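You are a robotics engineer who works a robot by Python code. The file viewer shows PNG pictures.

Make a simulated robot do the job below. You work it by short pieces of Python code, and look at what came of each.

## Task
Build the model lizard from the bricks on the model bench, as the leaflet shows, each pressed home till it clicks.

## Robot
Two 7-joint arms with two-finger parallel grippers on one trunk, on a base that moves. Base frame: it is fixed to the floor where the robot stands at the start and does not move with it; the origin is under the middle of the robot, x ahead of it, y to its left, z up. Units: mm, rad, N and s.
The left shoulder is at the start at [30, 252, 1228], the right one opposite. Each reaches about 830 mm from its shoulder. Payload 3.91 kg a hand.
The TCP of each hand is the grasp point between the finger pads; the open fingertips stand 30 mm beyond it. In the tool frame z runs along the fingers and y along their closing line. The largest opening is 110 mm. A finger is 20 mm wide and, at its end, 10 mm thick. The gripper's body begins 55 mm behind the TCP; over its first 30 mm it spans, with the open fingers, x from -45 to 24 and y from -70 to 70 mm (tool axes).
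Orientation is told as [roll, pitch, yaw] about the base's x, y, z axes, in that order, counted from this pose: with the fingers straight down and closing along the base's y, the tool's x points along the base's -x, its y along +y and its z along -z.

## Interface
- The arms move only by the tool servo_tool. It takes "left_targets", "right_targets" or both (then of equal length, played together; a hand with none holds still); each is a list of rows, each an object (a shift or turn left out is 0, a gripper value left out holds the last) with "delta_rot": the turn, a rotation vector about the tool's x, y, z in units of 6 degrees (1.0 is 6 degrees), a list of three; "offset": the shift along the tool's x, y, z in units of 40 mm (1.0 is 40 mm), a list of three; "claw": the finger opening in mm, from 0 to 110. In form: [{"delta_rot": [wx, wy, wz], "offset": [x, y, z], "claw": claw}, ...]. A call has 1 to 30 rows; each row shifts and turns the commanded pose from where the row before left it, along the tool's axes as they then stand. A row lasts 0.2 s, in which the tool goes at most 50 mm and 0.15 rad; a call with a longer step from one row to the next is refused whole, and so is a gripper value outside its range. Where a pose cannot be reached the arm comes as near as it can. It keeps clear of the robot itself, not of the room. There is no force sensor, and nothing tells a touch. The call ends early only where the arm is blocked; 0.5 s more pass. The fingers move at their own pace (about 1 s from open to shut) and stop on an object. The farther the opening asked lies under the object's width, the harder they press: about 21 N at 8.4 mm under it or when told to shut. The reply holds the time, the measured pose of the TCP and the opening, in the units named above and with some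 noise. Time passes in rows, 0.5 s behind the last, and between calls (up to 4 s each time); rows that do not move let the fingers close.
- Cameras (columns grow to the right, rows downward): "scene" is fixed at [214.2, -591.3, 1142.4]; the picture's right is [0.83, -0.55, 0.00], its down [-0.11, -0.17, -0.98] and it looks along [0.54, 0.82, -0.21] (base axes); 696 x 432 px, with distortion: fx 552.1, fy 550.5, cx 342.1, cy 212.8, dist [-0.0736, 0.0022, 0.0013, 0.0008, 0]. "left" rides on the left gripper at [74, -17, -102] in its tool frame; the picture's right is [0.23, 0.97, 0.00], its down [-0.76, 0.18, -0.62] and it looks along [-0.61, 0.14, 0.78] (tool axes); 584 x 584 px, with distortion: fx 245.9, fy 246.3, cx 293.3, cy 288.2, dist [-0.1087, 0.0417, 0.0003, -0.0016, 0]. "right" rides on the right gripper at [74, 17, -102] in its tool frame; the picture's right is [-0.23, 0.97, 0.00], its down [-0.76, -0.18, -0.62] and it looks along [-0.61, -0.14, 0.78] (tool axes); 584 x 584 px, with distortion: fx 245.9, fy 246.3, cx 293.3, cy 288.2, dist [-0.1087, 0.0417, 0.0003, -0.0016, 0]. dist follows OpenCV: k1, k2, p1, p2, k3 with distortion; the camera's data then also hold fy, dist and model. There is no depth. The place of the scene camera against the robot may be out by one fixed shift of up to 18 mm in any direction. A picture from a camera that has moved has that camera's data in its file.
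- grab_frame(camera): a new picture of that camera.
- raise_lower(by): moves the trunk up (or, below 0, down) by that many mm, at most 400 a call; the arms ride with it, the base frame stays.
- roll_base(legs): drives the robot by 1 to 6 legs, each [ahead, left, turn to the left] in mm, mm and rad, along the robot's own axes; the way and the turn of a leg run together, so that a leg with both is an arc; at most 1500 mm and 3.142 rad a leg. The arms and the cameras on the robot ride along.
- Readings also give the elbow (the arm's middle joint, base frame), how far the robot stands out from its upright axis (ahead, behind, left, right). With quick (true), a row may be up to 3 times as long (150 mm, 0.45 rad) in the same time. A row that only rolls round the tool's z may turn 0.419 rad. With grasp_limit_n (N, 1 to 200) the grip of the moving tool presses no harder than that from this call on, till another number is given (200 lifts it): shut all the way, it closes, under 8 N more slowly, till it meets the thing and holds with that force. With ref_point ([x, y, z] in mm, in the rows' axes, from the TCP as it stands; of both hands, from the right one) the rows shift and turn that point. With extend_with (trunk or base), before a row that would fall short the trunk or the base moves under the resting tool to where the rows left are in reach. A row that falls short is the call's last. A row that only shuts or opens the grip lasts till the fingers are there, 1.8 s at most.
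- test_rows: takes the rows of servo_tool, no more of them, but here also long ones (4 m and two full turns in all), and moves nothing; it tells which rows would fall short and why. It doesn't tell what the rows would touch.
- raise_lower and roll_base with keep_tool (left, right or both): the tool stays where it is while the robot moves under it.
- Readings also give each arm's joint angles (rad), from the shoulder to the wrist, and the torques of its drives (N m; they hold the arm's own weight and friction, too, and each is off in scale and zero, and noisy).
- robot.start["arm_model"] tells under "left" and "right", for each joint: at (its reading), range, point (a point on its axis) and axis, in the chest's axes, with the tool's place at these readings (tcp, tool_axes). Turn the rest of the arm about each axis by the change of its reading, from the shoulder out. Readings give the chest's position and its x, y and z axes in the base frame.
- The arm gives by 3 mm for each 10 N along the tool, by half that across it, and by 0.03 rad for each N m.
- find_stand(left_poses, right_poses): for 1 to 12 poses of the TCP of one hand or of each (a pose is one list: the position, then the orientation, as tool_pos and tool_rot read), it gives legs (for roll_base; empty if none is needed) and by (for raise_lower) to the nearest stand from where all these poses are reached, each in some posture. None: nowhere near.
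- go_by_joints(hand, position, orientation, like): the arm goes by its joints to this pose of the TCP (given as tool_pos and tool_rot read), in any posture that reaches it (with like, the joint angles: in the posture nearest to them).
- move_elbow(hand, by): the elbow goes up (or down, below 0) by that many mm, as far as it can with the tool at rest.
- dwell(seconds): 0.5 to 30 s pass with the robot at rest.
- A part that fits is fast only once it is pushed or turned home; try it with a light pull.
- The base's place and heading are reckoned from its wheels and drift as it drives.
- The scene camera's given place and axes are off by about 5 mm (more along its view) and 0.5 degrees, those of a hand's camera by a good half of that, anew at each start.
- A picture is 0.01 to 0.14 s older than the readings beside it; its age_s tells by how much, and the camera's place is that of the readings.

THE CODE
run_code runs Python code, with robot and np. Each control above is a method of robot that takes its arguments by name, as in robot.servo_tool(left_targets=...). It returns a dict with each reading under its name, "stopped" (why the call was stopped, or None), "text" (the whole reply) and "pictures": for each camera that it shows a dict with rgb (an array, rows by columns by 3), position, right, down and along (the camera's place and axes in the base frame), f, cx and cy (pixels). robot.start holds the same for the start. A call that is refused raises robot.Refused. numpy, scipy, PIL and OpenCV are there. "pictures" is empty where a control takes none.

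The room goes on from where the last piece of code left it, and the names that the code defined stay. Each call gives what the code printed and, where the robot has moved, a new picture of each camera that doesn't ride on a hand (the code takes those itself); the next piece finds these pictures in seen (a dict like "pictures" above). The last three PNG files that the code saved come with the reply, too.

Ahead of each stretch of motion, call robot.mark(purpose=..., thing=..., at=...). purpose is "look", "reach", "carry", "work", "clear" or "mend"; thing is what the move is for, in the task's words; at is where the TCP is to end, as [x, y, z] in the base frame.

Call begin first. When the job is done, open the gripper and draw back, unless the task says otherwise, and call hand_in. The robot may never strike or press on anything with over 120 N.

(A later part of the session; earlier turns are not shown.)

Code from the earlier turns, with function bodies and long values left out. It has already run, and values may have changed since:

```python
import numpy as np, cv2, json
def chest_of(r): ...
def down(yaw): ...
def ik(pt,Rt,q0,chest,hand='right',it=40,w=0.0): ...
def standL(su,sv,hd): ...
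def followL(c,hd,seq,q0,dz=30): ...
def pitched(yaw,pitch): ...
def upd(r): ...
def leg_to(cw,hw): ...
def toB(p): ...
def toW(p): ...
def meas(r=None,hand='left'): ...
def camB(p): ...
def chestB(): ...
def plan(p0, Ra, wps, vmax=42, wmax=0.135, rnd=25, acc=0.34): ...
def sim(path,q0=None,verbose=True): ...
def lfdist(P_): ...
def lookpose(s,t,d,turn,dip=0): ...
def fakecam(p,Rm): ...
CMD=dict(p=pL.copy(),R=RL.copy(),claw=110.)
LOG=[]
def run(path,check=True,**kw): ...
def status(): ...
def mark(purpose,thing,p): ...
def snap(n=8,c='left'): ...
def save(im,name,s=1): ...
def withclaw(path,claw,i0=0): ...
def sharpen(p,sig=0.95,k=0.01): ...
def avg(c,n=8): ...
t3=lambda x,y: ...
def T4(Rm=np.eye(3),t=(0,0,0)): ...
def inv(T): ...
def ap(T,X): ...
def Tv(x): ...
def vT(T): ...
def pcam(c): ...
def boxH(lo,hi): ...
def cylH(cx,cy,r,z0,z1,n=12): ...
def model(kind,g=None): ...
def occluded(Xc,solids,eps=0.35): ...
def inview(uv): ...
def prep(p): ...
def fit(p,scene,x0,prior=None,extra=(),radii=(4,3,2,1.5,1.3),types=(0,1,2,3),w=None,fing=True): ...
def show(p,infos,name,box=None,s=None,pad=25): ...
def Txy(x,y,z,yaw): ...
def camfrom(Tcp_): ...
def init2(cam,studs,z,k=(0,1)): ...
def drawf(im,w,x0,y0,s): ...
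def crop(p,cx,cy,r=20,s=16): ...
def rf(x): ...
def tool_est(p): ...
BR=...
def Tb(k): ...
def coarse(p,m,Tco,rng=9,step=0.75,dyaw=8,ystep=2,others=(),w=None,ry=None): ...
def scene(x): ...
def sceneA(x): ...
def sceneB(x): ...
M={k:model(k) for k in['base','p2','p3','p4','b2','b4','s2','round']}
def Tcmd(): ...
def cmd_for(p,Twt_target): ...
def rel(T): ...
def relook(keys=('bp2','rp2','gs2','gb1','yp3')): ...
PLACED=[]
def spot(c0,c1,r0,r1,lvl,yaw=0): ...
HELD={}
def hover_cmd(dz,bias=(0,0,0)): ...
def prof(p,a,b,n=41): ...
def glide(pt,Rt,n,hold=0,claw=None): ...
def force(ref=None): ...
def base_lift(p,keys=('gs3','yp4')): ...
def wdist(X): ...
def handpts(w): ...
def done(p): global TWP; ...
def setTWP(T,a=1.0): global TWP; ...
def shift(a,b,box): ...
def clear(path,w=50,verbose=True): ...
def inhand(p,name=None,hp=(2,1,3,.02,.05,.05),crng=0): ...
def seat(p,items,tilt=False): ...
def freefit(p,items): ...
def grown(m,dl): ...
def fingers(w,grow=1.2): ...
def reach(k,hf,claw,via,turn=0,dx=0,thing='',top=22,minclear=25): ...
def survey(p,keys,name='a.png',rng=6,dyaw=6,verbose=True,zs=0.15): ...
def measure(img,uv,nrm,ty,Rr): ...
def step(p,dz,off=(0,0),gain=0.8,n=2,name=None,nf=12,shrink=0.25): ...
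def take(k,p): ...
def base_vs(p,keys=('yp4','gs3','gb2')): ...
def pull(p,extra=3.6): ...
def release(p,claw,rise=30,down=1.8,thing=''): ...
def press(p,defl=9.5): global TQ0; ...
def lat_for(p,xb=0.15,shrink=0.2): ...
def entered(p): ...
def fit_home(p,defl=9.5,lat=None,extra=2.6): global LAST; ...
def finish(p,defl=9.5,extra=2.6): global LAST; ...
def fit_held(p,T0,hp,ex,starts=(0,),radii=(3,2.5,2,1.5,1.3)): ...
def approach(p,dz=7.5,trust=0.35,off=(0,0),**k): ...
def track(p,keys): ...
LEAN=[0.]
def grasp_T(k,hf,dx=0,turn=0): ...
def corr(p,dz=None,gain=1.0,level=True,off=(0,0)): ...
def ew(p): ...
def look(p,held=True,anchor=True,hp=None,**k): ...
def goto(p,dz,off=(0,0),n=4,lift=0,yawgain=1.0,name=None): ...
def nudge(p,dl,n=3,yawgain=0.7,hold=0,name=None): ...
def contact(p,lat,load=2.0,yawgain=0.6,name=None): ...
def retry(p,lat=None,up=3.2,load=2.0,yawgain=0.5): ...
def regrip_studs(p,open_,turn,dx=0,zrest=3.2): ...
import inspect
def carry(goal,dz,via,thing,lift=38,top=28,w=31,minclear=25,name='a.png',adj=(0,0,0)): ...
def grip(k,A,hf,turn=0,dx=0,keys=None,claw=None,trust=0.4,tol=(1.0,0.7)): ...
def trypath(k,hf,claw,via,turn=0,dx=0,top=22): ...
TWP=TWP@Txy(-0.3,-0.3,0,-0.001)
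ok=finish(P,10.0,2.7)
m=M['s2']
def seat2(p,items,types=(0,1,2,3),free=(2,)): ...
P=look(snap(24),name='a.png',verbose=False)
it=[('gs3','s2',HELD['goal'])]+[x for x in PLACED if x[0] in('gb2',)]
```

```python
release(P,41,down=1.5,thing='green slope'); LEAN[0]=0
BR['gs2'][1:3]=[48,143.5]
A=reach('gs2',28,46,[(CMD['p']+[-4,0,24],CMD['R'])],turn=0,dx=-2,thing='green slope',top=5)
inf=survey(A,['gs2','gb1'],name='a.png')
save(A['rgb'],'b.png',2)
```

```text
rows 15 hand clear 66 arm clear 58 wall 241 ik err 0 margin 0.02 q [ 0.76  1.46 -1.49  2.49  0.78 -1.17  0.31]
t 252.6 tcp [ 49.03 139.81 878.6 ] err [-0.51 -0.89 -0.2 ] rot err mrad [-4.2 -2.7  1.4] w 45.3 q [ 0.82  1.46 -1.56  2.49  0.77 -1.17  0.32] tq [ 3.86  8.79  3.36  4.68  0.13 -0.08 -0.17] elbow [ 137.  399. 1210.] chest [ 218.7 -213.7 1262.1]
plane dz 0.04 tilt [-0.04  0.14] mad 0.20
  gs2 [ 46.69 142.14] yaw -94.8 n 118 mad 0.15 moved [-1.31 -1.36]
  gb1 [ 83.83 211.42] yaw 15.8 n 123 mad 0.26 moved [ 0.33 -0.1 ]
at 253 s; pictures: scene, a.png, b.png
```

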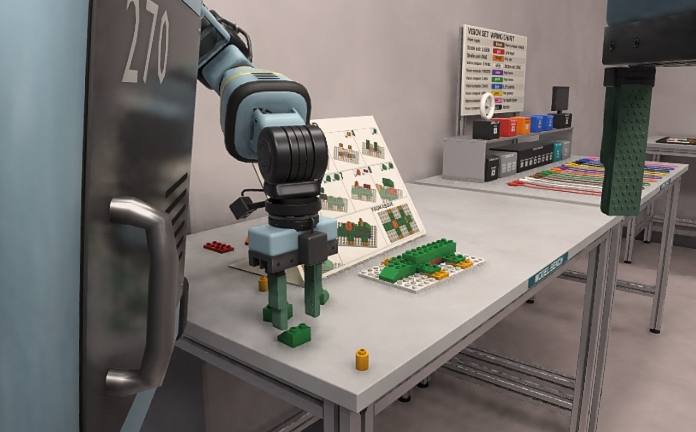

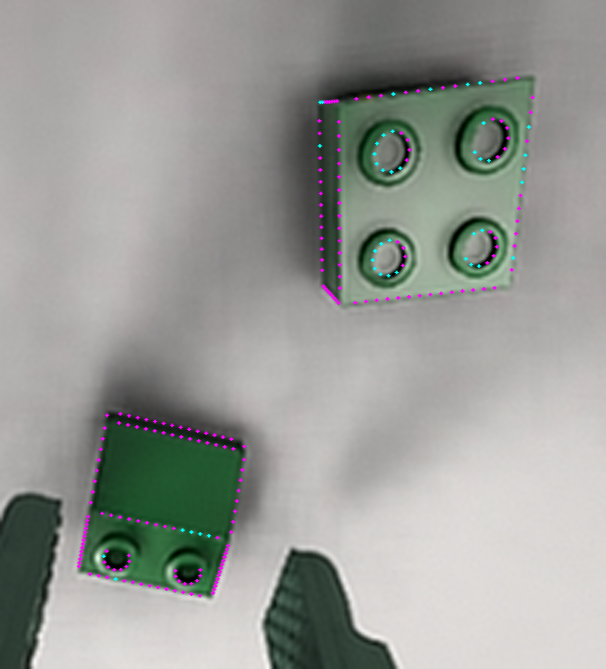

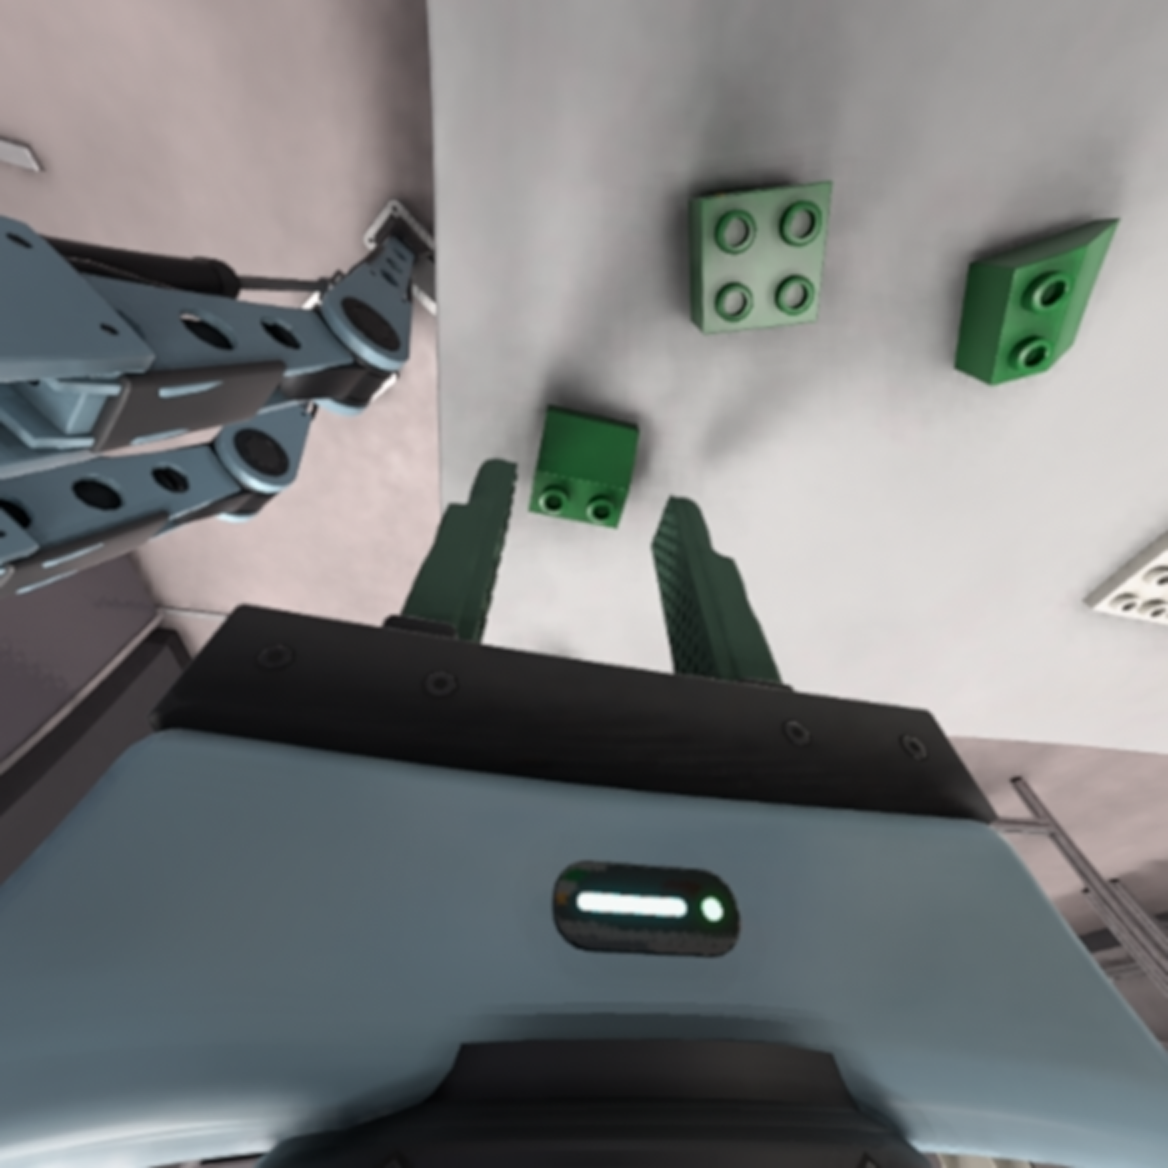

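```python
A3=grip('gs2',A,9,turn=0,dx=-2,keys=['gs2','gs1'],claw=42,trust=0.3,tol=(2.0,1.8)); status()
save(A3['rgb'][130:330,200:400],'a.png',4)
```

```text
before closing, off by [1.19 0.89 0.59]
w 30.6
plane dz 0.08 tilt [ 0.08 -0.16] mad 0.25
  gs2 [ 45.62 142.17] yaw -95.0 n 86 mad 0.24 moved [-1.25  0.57]
  gs1 [171.95 214.23] yaw -154.2 n 95 mad 0.25 moved [0.19 0.37]
brick in tool [ -2.97   0.08 -40.95   3.05  -1.99  -4.93]
t 254.4 tcp [ 46.42 138.86 857.8 ] err [-1.56 -1.06 -1.5 ] rot err mrad [-0.5 -0.7  2. ] w 30.6 q [ 0.78  1.42 -1.58  2.44  0.73 -1.15  0.33] tq [ 3.95  8.72  3.13  4.87  0.02 -0.16 -0.09] elbow [ 139.  396. 1197.] chest [ 218.8 -213.6 1262.1]
at 254 s; pictures: scene, a.png
```

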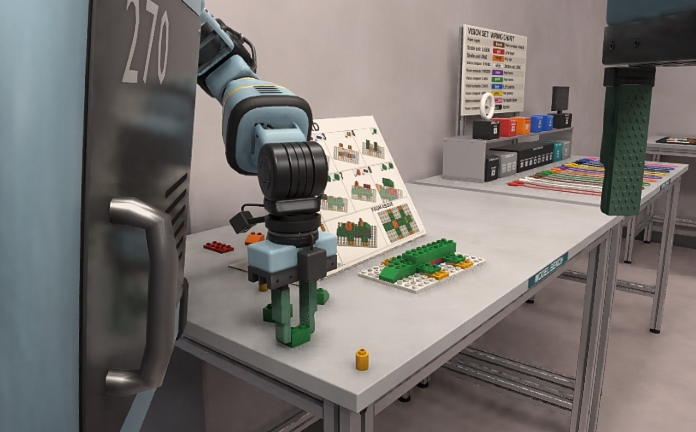

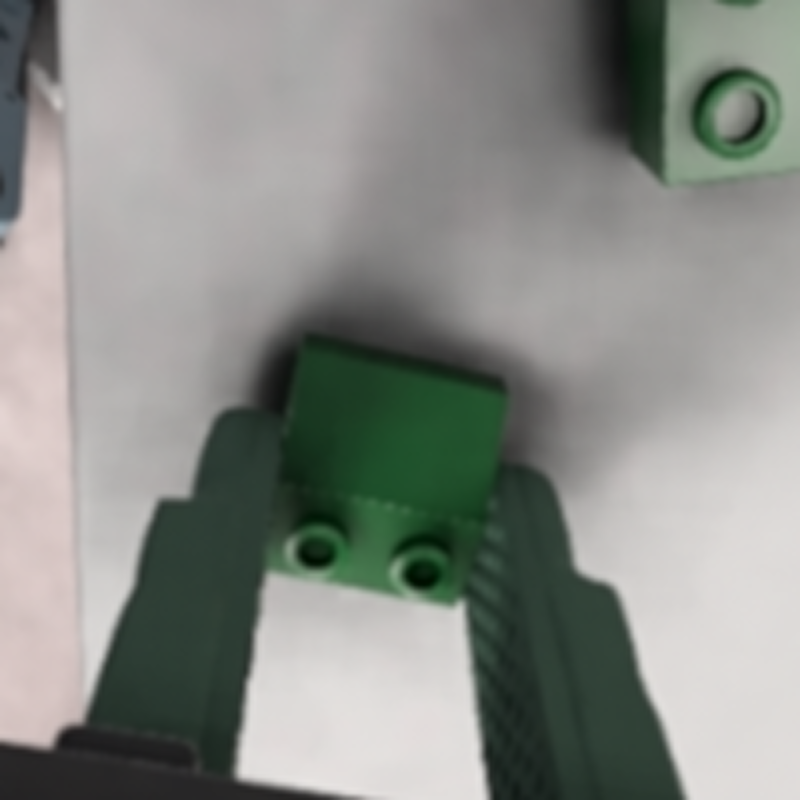

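```python
P=carry(spot(2,3,3,4,3,0),11.5,[((120,146,898),down(-72))],'green slope',w=31,lift=17,top=18,adj=(-2.8,0,0))
```

```text
rows 19 hand clear 84 arm clear 64 wall 242 ik err 0 margin 0.05 q [ 1.04  1.39 -1.32  1.53  1.47 -1.17  0.85]
base n 554 mad 0.16 | tool [49.39 64.14 72.6 ] | vis-cmd [-0.55  1.01 -0.34] | base by readings [-0.72 -1.14 -0.16 -1.11  0.23 -1.48]
held n 78 mad 0.22 grow 0.11 w 30.5 slip [-0.1   0.03 -0.03 -0.87 -1.97  0.22] 
   BRICK vs GOAL [-1.78  0.08 12.42 -1.29 -1.39  5.47]
offset u,v [-1.77  0.21]
t 258.5 tcp [348.28 168.7  896.1 ] err [-1.55 -0.63 -0.64] rot err mrad [-1.8  2.1  3.3] w 30.5 q [ 0.98  1.39 -1.25  1.53  1.46 -1.18  0.85] tq [ 8.75 11.6   6.91  1.21 -0.02 -0.1  -0.1 ] elbow [ 154.  378. 1209.] chest [ 218.8 -213.6 1262.1]
at 259 s; pictures: scene, a.png
```

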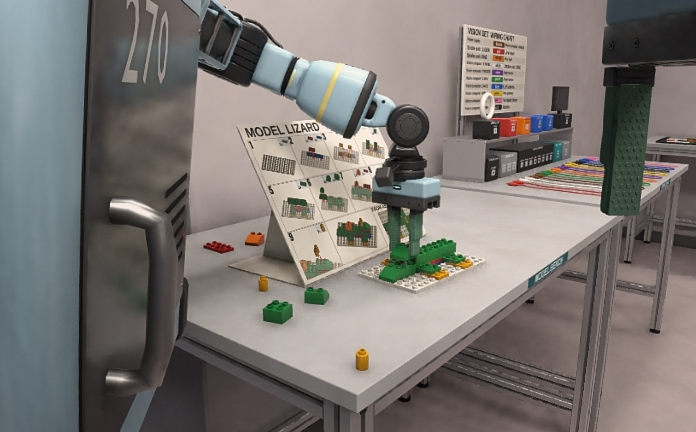

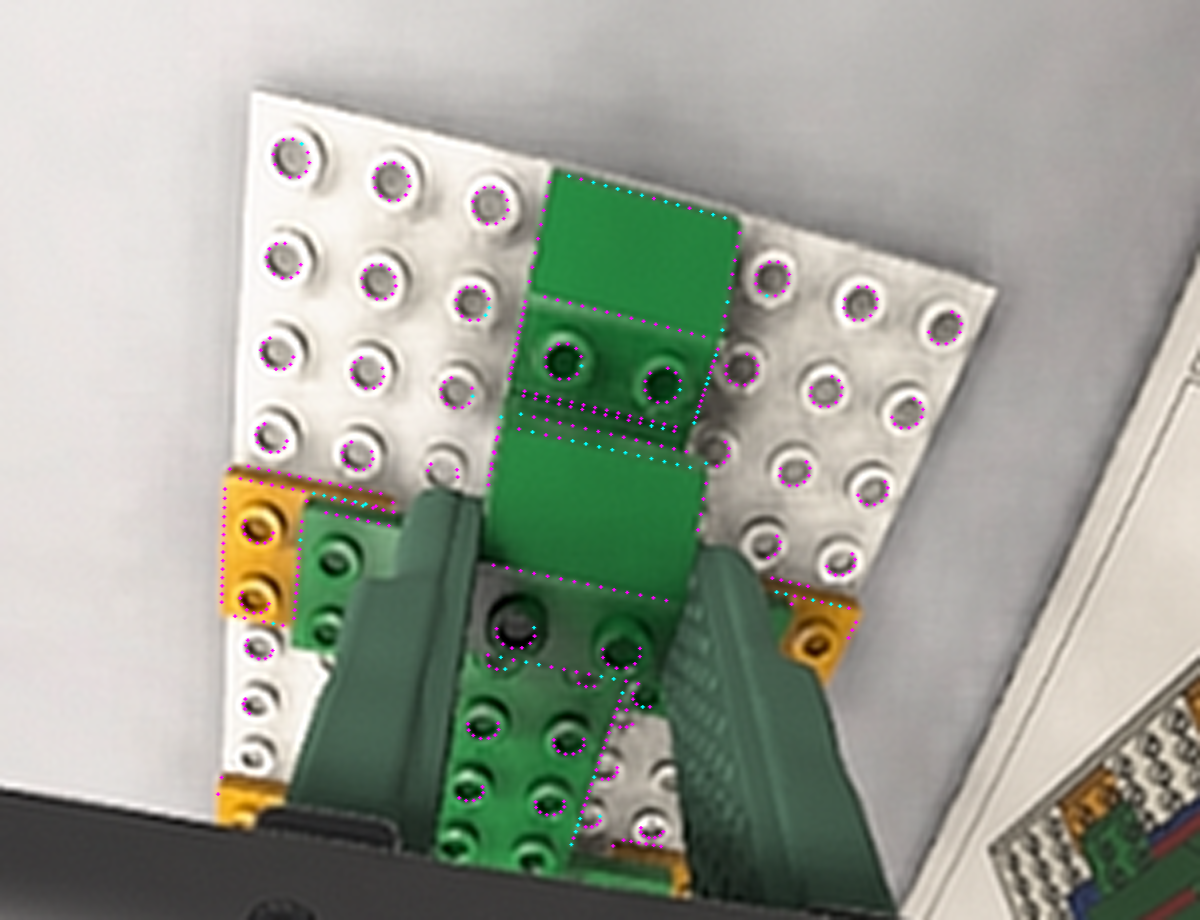

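```python
seat(P,[x for x in PLACED if x[0] in('gs3',)]); seat2(P,[x for x in PLACED if x[0] in('gs3',)],types=(0,),free=(0,1,2))
P=nudge(P,[1.5,-0.1,-6.4],6,yawgain=0.5); status()
```

```text
seat gs3 dz -0.15 tilt [-0. -0.] sd 0.14 n 124 mad 0.33
   gs3 (0,) [ 0.35  0.13 -0.96] sd [0.35 0.14 1.08] n 23 mad 0.14
cmd [ 1.5 -0.1 -6.4] -> offset u,v [-0.09  0.59] z 6.03 rot [ 0.33 -0.83 -1.5 ] vis-cmd [-0.36  1.38 -0.34]
t 259.9 tcp [350.62 168.79 889.9 ] err [-0.7  -0.43 -0.44] rot err mrad [ 1.2  3.1 -2.9] w 30.5 q [ 1.03  1.38 -1.33  1.51  1.47 -1.15  0.83] tq [ 8.97 10.06  6.88  0.63 -0.1  -0.12 -0.16] elbow [ 155.  374. 1209.] chest [ 217.6 -214.4 1262.1]
at 260 s; pictures: scene
```

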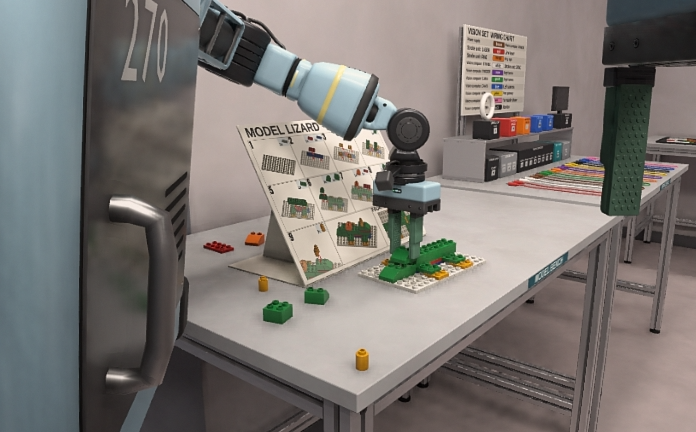

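```python
ok=fit_home(P,10.5,lat=np.array([0.55,-0.2])); P=LAST; print(ok); status()
save(P['rgb'][130:330,200:400],'a.png',5)
```

```text
lateral [ 0.55 -0.2 ]
contact: lat [ 0.55 -0.2 ] -> offset u,v [-1.17  0.16] z 3.93 rot [ 0.36 -3.09 -1.54] vis-cmd [-2.08  1.11  2.6 ]
NOT ENTERED
False
t 261.1 tcp [350.89 169.65 888.7 ] err [-0.96  0.61  3.39] rot err mrad [ 0.2 -2.5 -3.8] w 30.5 q [ 1.03  1.37 -1.34  1.51  1.47 -1.15  0.83] tq [ 6.83  7.78  5.15  0.55 -0.05  0.12 -0.08] elbow [ 158.  370. 1205.] chest [ 217.8 -214.5 1262.5]
at 261 s; pictures: scene, a.png
```

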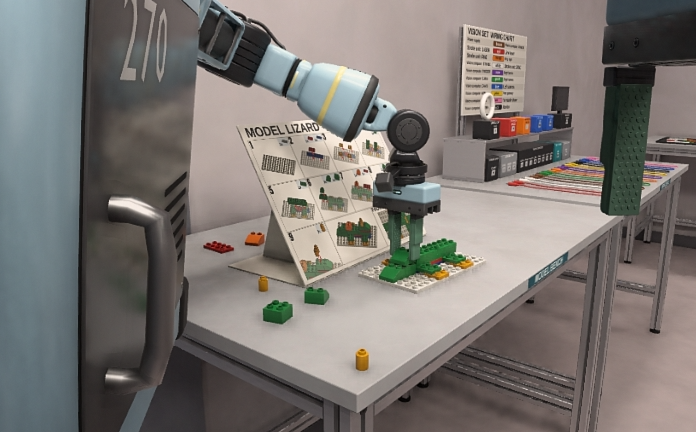

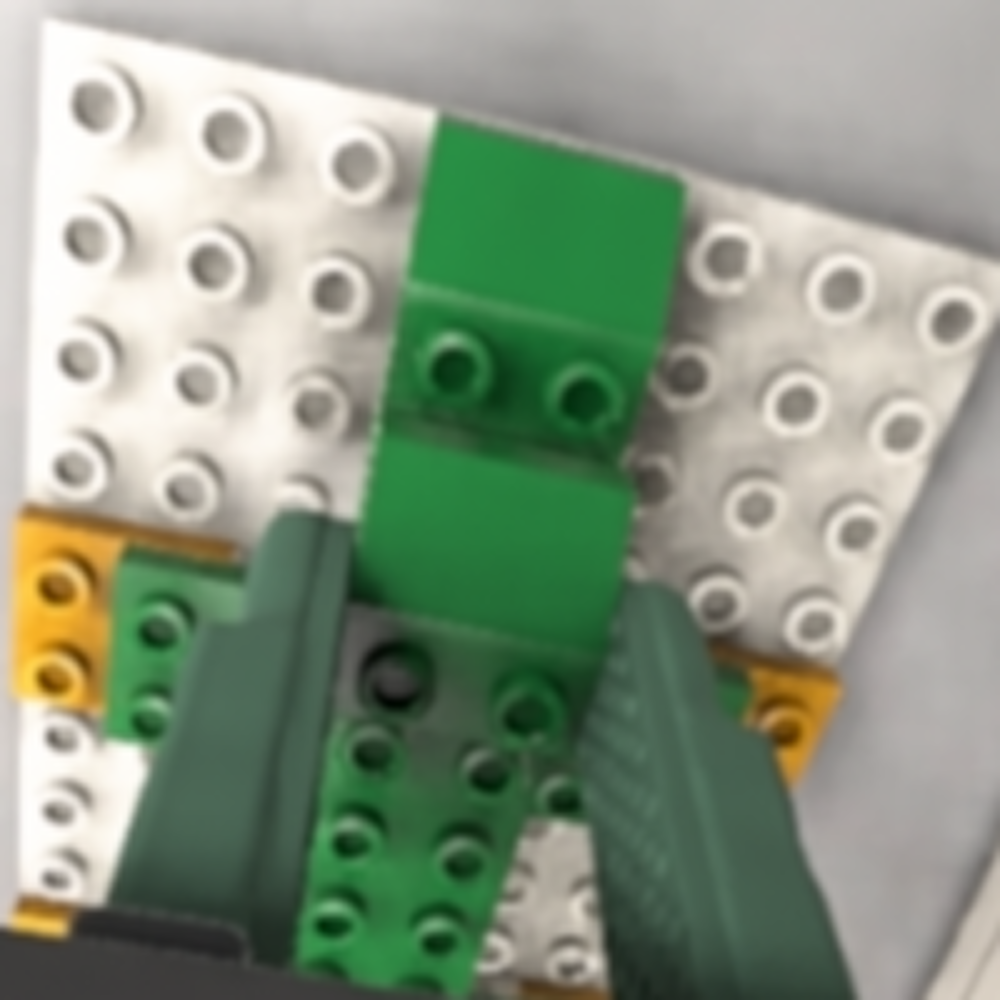

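```python
P=retry(P,lat=[1.2,-0.1]); status()
if entered(P):
    ok=finish(P,10.5,2.7); P=LAST; print(ok); status()
    seat(P,[('gs2','s2',HELD['goal'])]+[x for x in PLACED if x[0] in('gs3','gB2')])
save(P['rgb'][130:330,200:400],'a.png',5)
```

```text
retry: lat [ 1.2 -0.1] -> offset u,v [ 0.02 -0.13] z 3.18 rot [-2.24 -0.61  0.6 ] vis-cmd [-2.04  1.    0.93]
t 262.7 tcp [352.25 169.32 886.4 ] err [-0.82  0.36  0.2 ] rot err mrad [-1.   3.2 -2.6] w 30.5 q [ 1.03  1.37 -1.33  1.5   1.47 -1.15  0.83] tq [ 8.24  8.96  5.91  0.73 -0.08 -0.03 -0.13] elbow [ 158.  371. 1206.] chest [ 218.2 -214.4 1262.5]
press: tool [51.24 63.82 59.9 ] dropped 3.44 vis-cmd [-1.98  0.92 10.24] F 13.3 w 30.6 brick [ 0.1  -0.17 -0.25 -1.55 -0.53  2.62]
  seat gs2 dz -0.11 tilt [ 0. -0.] sd 0.07 n 78 mad 0.27
pull: hand moved against base [-0.1   0.07  0.02] base by readings [ 0.89 -0.61  1.88 -0.48  4.73 -6.86] brick [ 0.06  0.05 -0.01 -0.27 -5.21 -0.54] F -8.9
True
t 264.8 tcp [352.11 168.53 885.4 ] err [-0.97 -0.43 -1.  ] rot err mrad [-1.   3.2 -2.6] w 30.5 q [ 1.02  1.36 -1.32  1.49  1.47 -1.15  0.83] tq [10.11 10.26  7.29  0.63  0.07 -0.15 -0.16] elbow [ 161.  371. 1206.] chest [ 218.6 -213.4 1261.3]
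  seat gs2 dz -0.03 tilt [-0. -0.] sd 0.07 n 73 mad 0.29
  seat gB2 dz -0.10 tilt [0. 0.] sd 0.09 n 57 mad 0.25
  seat gs3 dz -0.00 tilt [-0. -0.] sd 0.13 n 122 mad 0.34
at 265 s; pictures: scene, a.png
```

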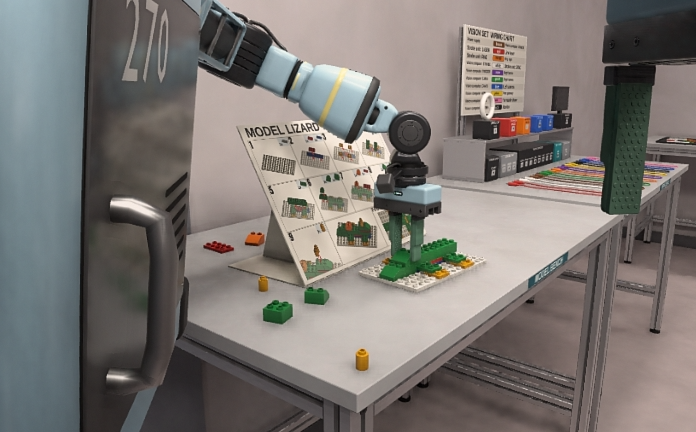

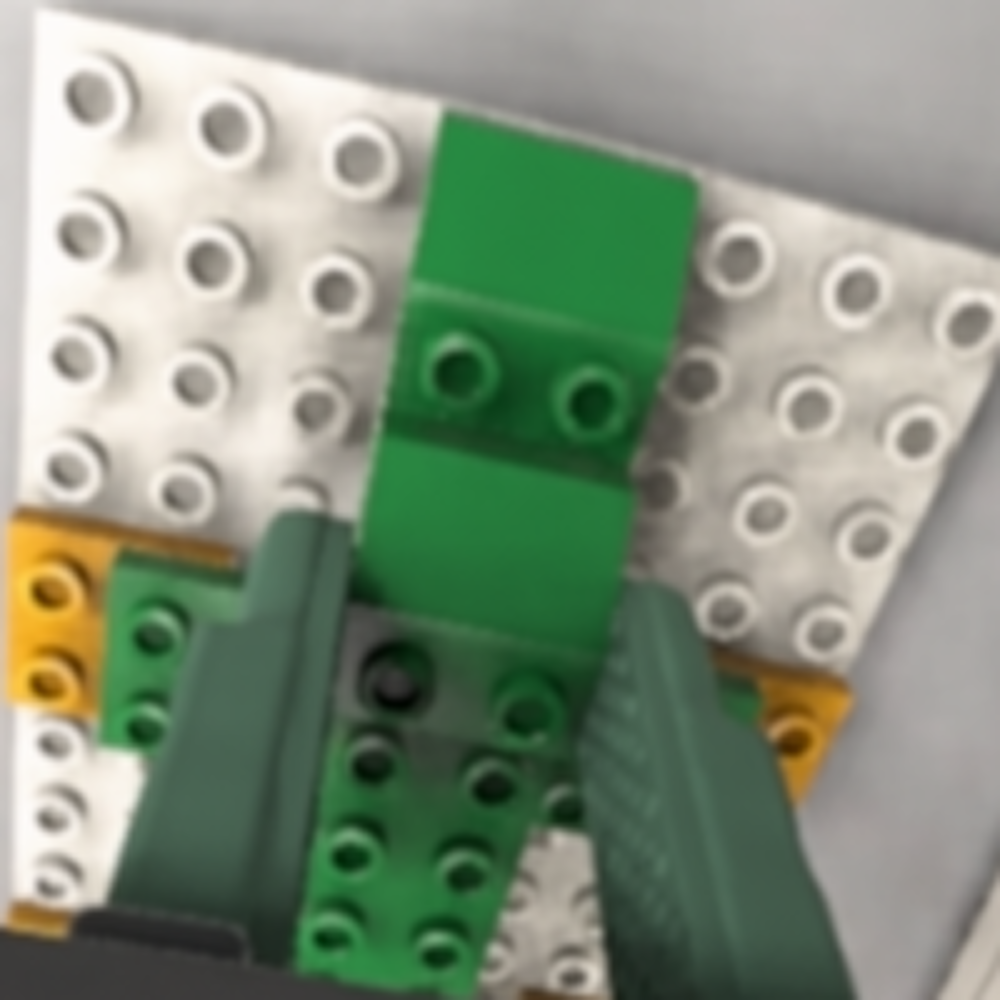

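```python
S=avg('scene',16); save(S['rgb'][215:275,190:280],'a.png',12)
BR['rp1'][1:]=[261,567,np.radians(-93)]
via=[(CMD['p']+[0,0,26],CMD['R']),((205,160,905),down(-4)),((105,250,897),down(-4)),((105,440,893),down(-20)),((150,550,893),down(-65))]
trypath('rp1',18,42,via,0,0,18)
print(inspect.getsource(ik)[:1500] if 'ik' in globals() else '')
```

```text
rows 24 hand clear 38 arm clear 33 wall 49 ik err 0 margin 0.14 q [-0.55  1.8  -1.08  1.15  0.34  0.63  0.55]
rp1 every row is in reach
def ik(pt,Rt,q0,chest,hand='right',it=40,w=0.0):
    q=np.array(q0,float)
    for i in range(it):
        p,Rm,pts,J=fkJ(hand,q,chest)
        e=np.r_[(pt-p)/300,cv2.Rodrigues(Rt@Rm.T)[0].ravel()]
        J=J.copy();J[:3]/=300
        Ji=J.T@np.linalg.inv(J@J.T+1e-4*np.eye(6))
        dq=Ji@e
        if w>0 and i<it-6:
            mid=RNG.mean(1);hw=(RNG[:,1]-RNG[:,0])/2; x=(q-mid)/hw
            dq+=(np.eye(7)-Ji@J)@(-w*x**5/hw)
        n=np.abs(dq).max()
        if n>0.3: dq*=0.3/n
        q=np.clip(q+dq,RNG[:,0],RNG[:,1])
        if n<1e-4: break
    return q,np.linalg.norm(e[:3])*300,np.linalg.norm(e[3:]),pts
at 265 s; pictures: scene, a.png
```

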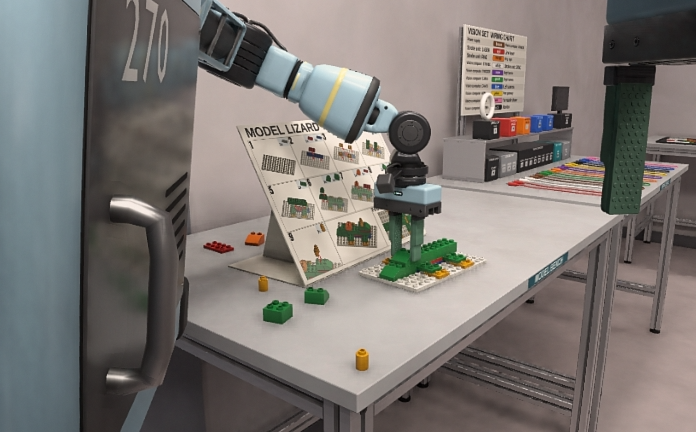

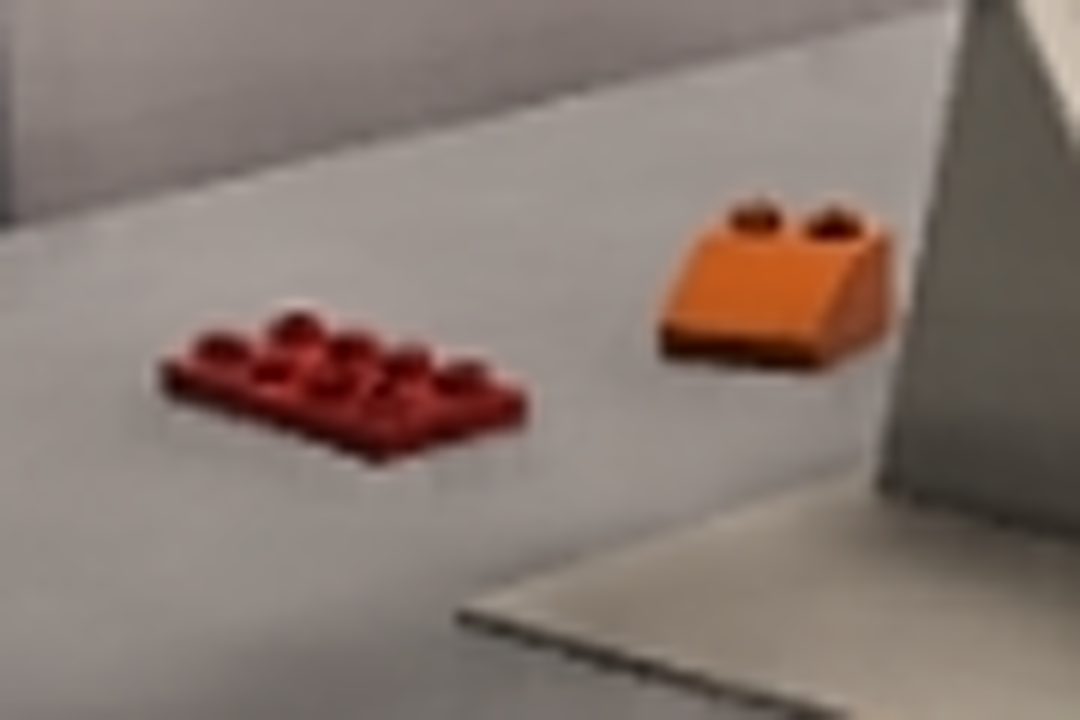

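```python
release(P,41,down=1.7,thing='green slope'); LEAN[0]=0; TWP=TWP@Txy(0.8,-0.2,0,-0.003)
BR['os'][1:]=[333,538,np.radians(26)]
via=[(CMD['p']+[-3,0,22],CMD['R']),((200,158,903),down(-4)),((98,250,897),down(-4)),((95,440,893),down(-20)),((145,552,893),down(-65))]
A=reach('rp1',18,42,via,turn=0,dx=0,thing='red 2x4 plate',top=18)
inf=survey(A,['rp1'],name='a.png',rng=8)
save(A['rgb'],'b.png',2)
```

```text
rows 24 hand clear 43 arm clear 42 wall 49 ik err 0 margin 0.12 q [-0.52  1.8  -1.1   1.15  0.31  0.63  0.57]
t 270.8 tcp [264.52 566.39 867.  ] err [ 1.82  0.19 -1.8 ] rot err mrad [ 0.1  2.  -0.8] w 42.4 q [-0.45  1.78 -1.13  1.14  0.23  0.62  0.61] tq [ 1.38 19.53 -2.43 -4.11  0.12 -0.24 -0.17] elbow [ 135.  409. 1290.] chest [ 218.1 -213.  1261.7]
plane dz 0.17 tilt [-0.11  0.06] mad 0.15
  rp1 [256.93 566.52] yaw -92.2 n 139 mad 0.15 moved [-4.07 -0.48]
at 271 s; pictures: scene, a.png, b.png
```

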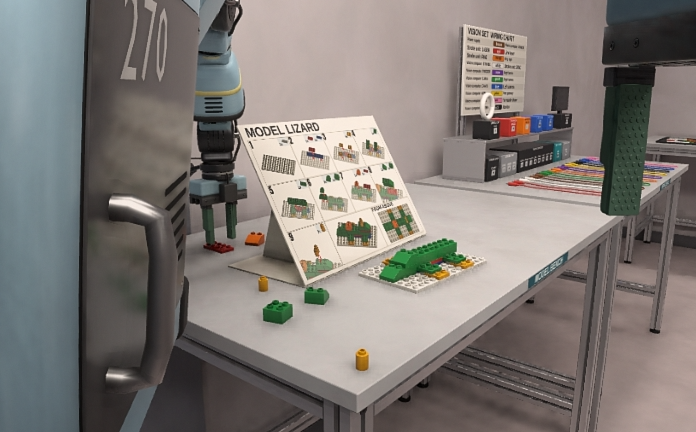

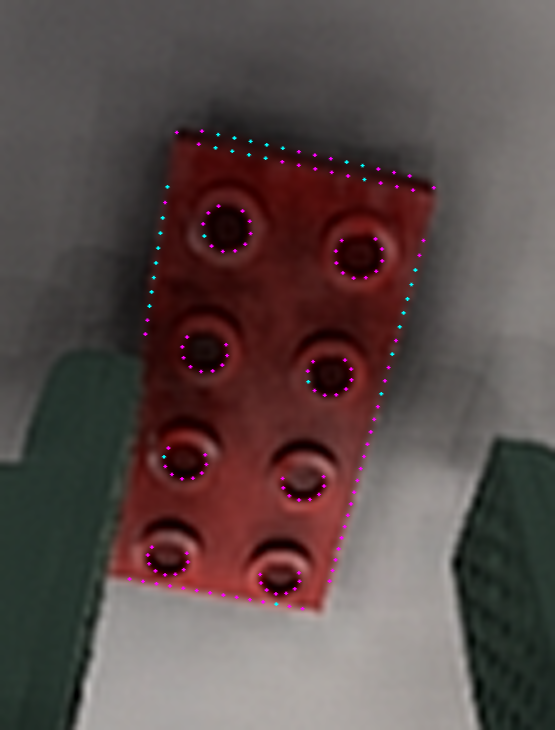

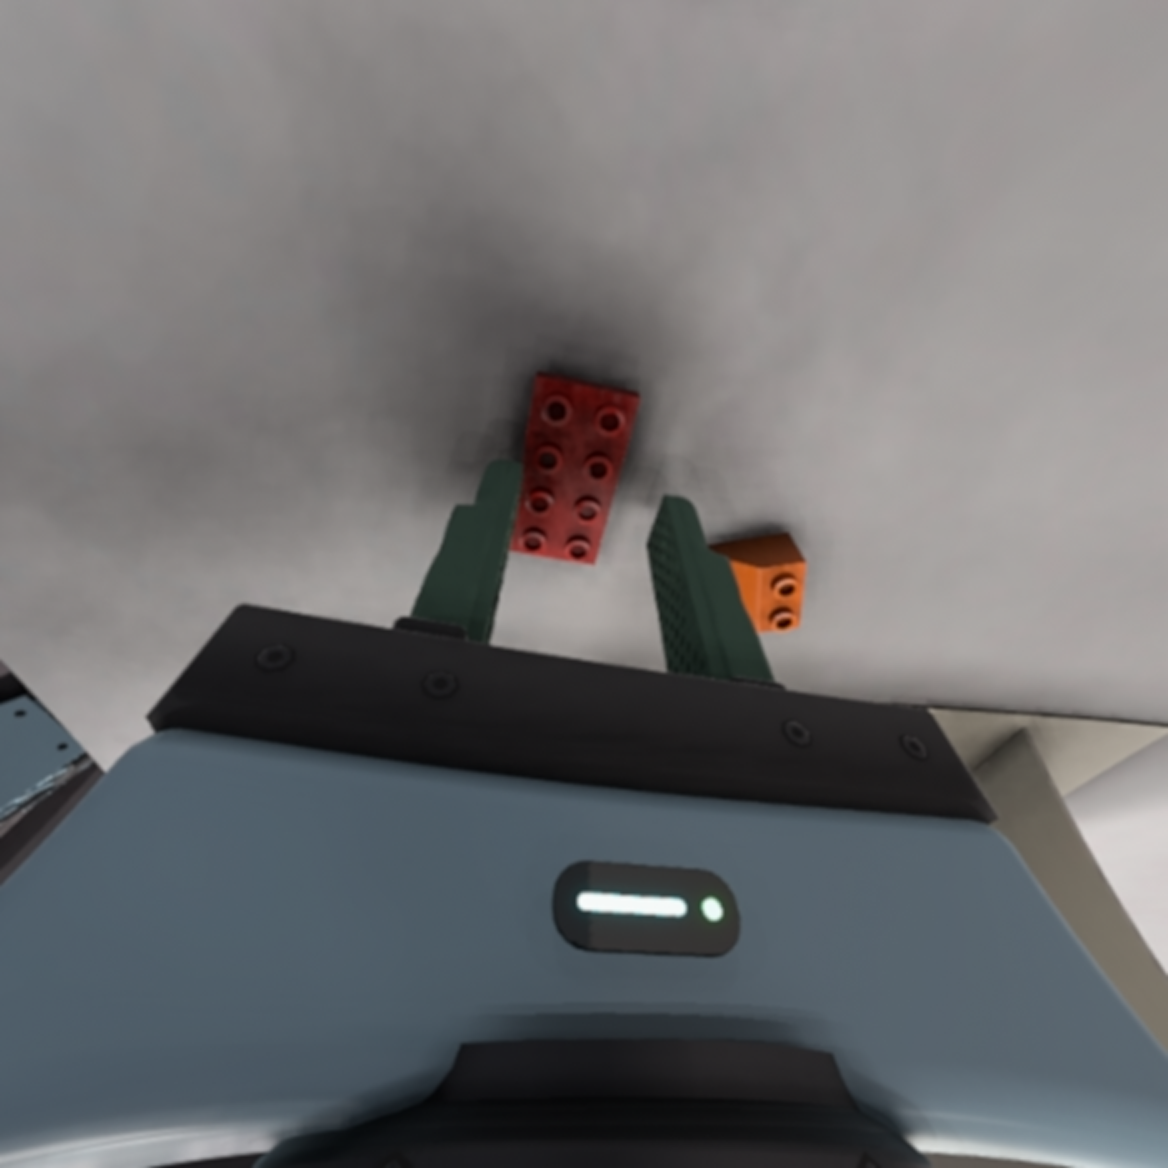

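```python
inf=survey(A,['rp1','os'],name='b.png',rng=9,dyaw=24)
A3=grip('rp1',A,7.6,turn=0,dx=0,keys=['rp1','os'],claw=40,trust=0.3); status()
save(A3['rgb'][130:330,200:420],'a.png',4)
```

```text
plane dz 0.16 tilt [-0.13  0.09] mad 0.14
  rp1 [256.93 566.51] yaw -92.2 n 139 mad 0.15 moved [ 0. -0.]
  os [332.36 537.24] yaw 21.1 n 67 mad 0.10 moved [-0.64 -0.76]
before closing, off by [-1.48  0.29  0.07]
w 24.7
plane dz 0.24 tilt [-0.23 -0.05] mad 0.17
  rp1 [256.23 565.72] yaw -92.5 n 107 mad 0.16 moved [1.04 0.03]
  os [331.32 536.39] yaw 20.8 n 99 mad 0.17 moved [0.7  0.01]
brick in tool [ -0.16   0.33 -39.95  -1.42   1.05  -2.59]
t 272.6 tcp [257.39 565.1  858.  ] err [ 0.51 -1.02 -0.58] rot err mrad [-0.8  1.  -3.9] w 24.7 q [-0.45  1.76 -1.13  1.15  0.24  0.6   0.62] tq [ 1.02 19.11 -2.18 -4.15  0.01 -0.16 -0.09] elbow [ 131.  412. 1285.] chest [ 218.1 -213.2 1261.7]
at 273 s; pictures: scene, b.png, a.png
```

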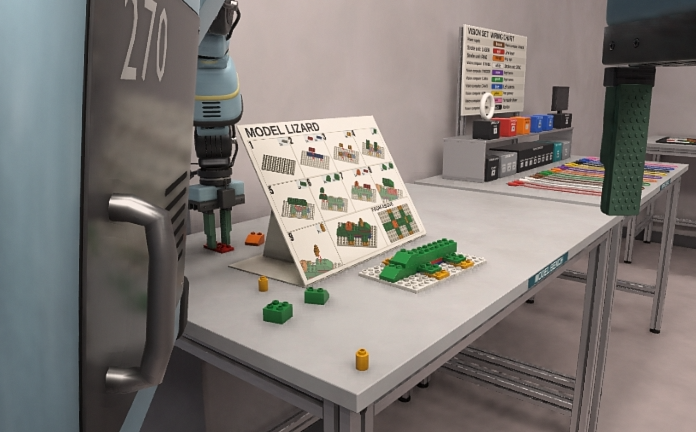

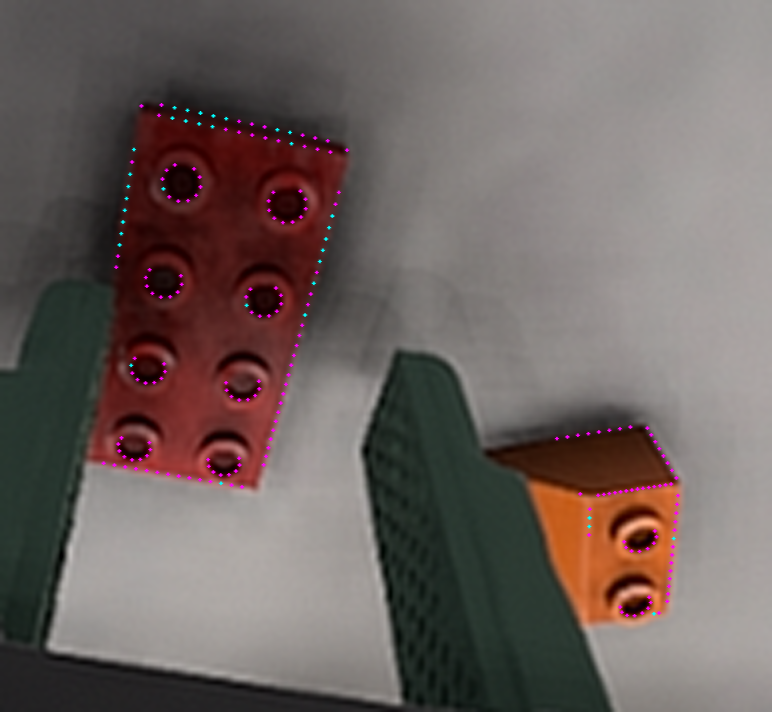

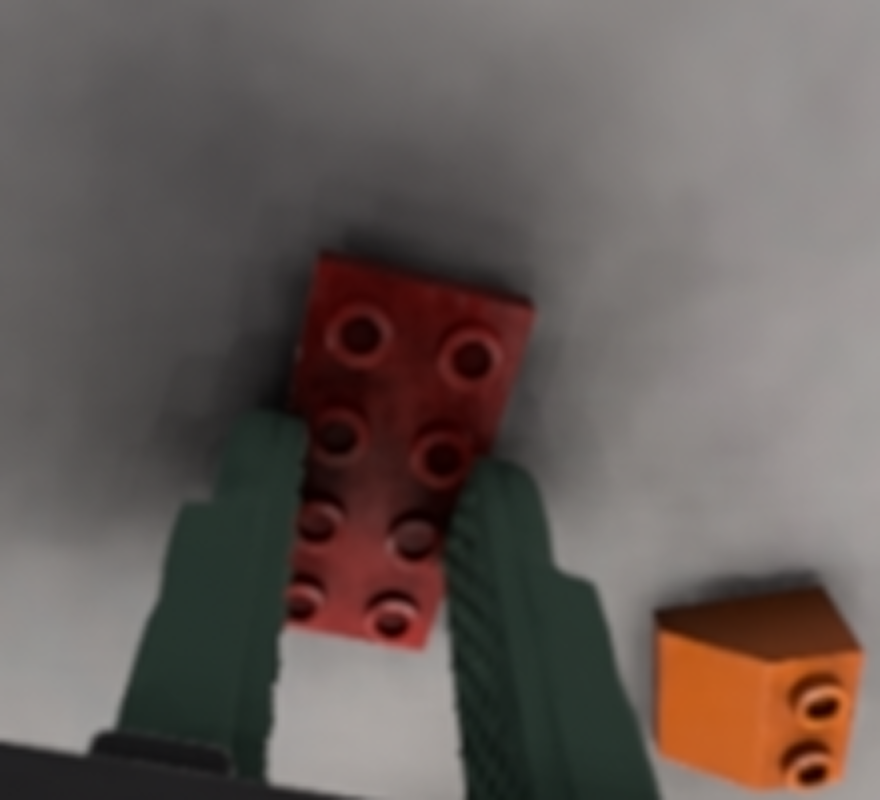

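```python
via=[((145,552,895),down(-65)),((95,440,897),down(-20)),((98,250,899),down(-4)),((200,155,915),down(-4)),((330,155,930),down(-4))]
P=carry(spot(9,12,3,4,5,0),11.5,via,'red 2x4 plate',w=25,lift=36,top=22,adj=(-0.3,0.2,0))
save(P['rgb'],'b.png',2)
```

```text
rows 31 hand clear 45 arm clear 41 wall 49 ik err 0 margin 0.11 q [ 1.25  1.   -1.33  0.69  1.52 -1.31  0.36]
base n 1128 mad 0.23 | tool [175.76  64.33  82.59] | vis-cmd [-1.7   1.34 -2.15] | base by readings [ 0.16 -0.09  0.27 -1.14 -0.34 -5.  ]
!!! held piece has shifted in the picture by [ 1.2 -0.8  0. ]
held n 65 mad 0.22 grow 0.12 w 0.1 slip [ 1.23 -0.89  0.01  0.45  0.45  1.65] 
   BRICK vs GOAL [ 1.01 -0.17 10.66  0.42 -2.89  4.08]
offset u,v [ 0.99 -0.25]
t 279.6 tcp [475.94 159.24 906.9 ] err [-1.98  0.47 -1.65] rot err mrad [-0.6 -2.9 -2.3] w 0.1 q [ 1.22  1.02 -1.24  0.73  1.47 -1.32  0.37] tq [14.44  7.12  4.52  0.96  0.1  -0.12 -0.18] elbow [ 195.  262. 1173.] chest [ 221.3 -214.2 1260.2]
at 280 s; pictures: scene, a.png, b.png
```

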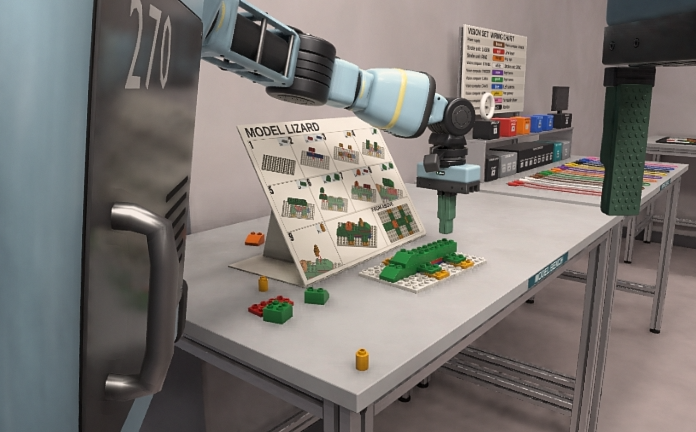

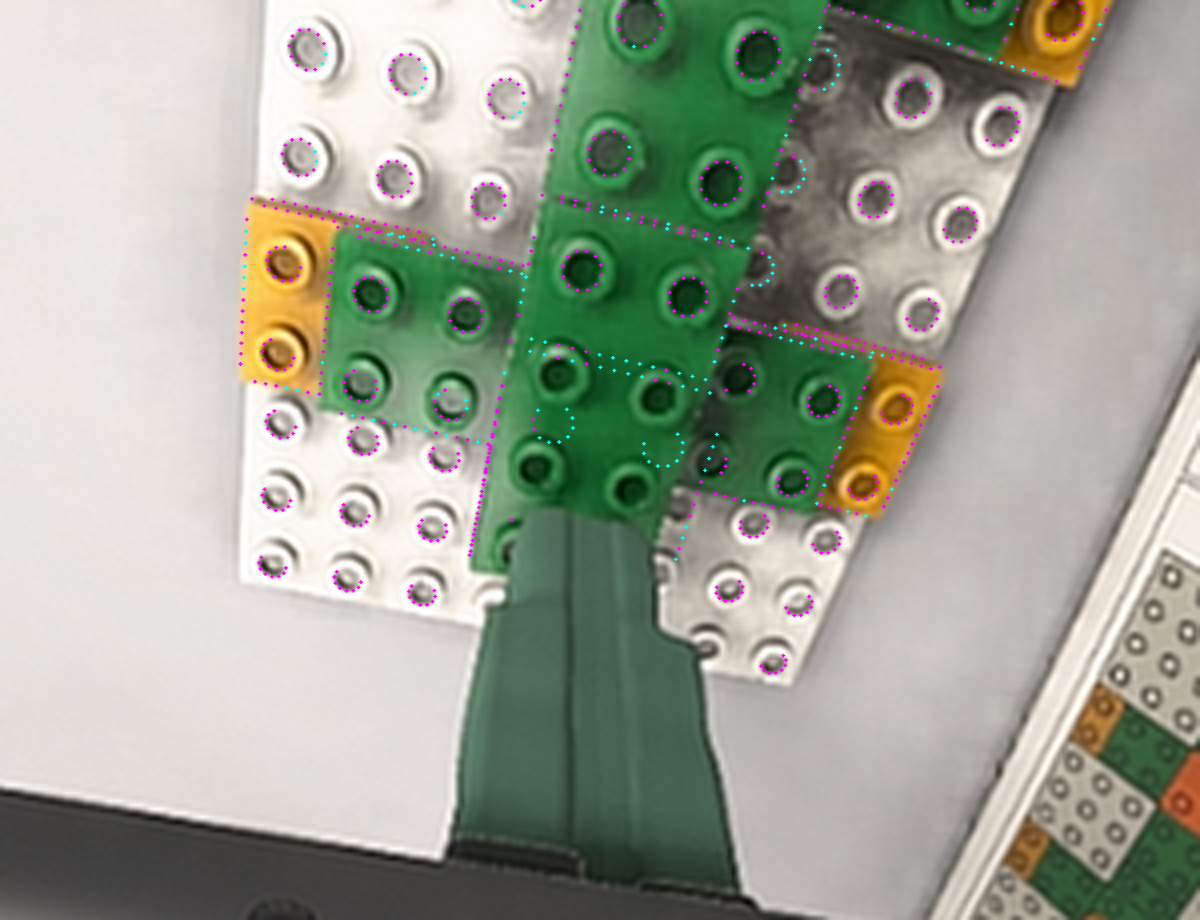

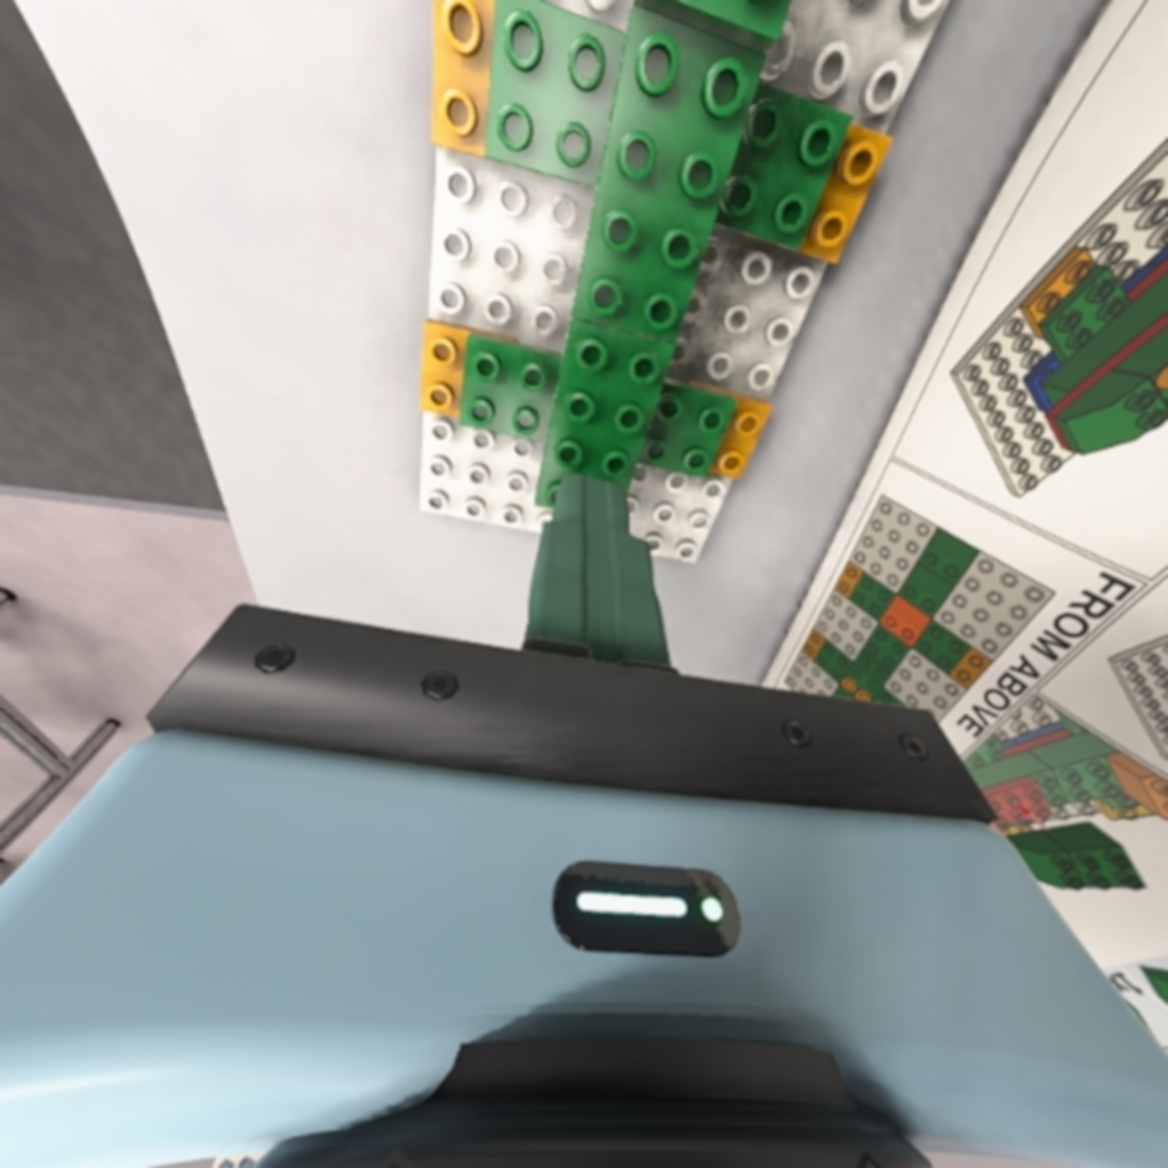

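```python
S3=avg('scene',24); save(S3['rgb'][265:335,235:340],'a.png',10); save(S['rgb'][265:335,235:340],'b.png',10)
print('leaflet shift',shift(S,S3,(275,200,335,270)),'yr1',shift(S,S3,(254,272,273,295)),'gs1',shift(S,S3,(300,283,335,308)),'os',shift(S,S3,(240,228,263,250)))
for l in LOG[-4:]: print(l['t'],l['w'],l['p'])
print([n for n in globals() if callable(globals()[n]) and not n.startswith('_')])
```

```text
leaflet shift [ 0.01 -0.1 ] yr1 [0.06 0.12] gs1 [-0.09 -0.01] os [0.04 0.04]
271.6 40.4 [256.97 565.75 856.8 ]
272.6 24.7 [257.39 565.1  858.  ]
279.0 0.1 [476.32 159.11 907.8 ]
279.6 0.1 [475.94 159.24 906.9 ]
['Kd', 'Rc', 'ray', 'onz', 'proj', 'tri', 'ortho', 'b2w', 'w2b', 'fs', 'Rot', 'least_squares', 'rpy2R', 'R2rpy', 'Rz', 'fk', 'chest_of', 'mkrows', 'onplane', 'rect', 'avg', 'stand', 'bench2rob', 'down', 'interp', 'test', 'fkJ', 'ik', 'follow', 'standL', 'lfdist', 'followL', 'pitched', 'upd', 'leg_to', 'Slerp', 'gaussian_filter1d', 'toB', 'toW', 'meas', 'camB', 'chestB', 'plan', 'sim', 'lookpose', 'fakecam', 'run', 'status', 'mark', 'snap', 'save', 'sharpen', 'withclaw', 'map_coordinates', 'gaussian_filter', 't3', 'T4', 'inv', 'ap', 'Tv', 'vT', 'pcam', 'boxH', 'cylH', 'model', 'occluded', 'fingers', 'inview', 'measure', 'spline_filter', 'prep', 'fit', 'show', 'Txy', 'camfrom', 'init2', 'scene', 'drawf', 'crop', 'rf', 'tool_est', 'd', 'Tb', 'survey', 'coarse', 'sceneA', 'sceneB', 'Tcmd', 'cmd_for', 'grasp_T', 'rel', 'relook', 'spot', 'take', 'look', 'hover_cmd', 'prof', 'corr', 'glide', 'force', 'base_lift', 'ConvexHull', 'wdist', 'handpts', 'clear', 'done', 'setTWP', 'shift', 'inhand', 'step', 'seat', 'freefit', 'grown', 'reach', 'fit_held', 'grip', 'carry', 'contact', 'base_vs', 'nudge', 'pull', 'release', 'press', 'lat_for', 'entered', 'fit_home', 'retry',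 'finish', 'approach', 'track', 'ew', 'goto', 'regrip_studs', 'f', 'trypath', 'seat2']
at 280 s; pictures: a.png, b.png
```

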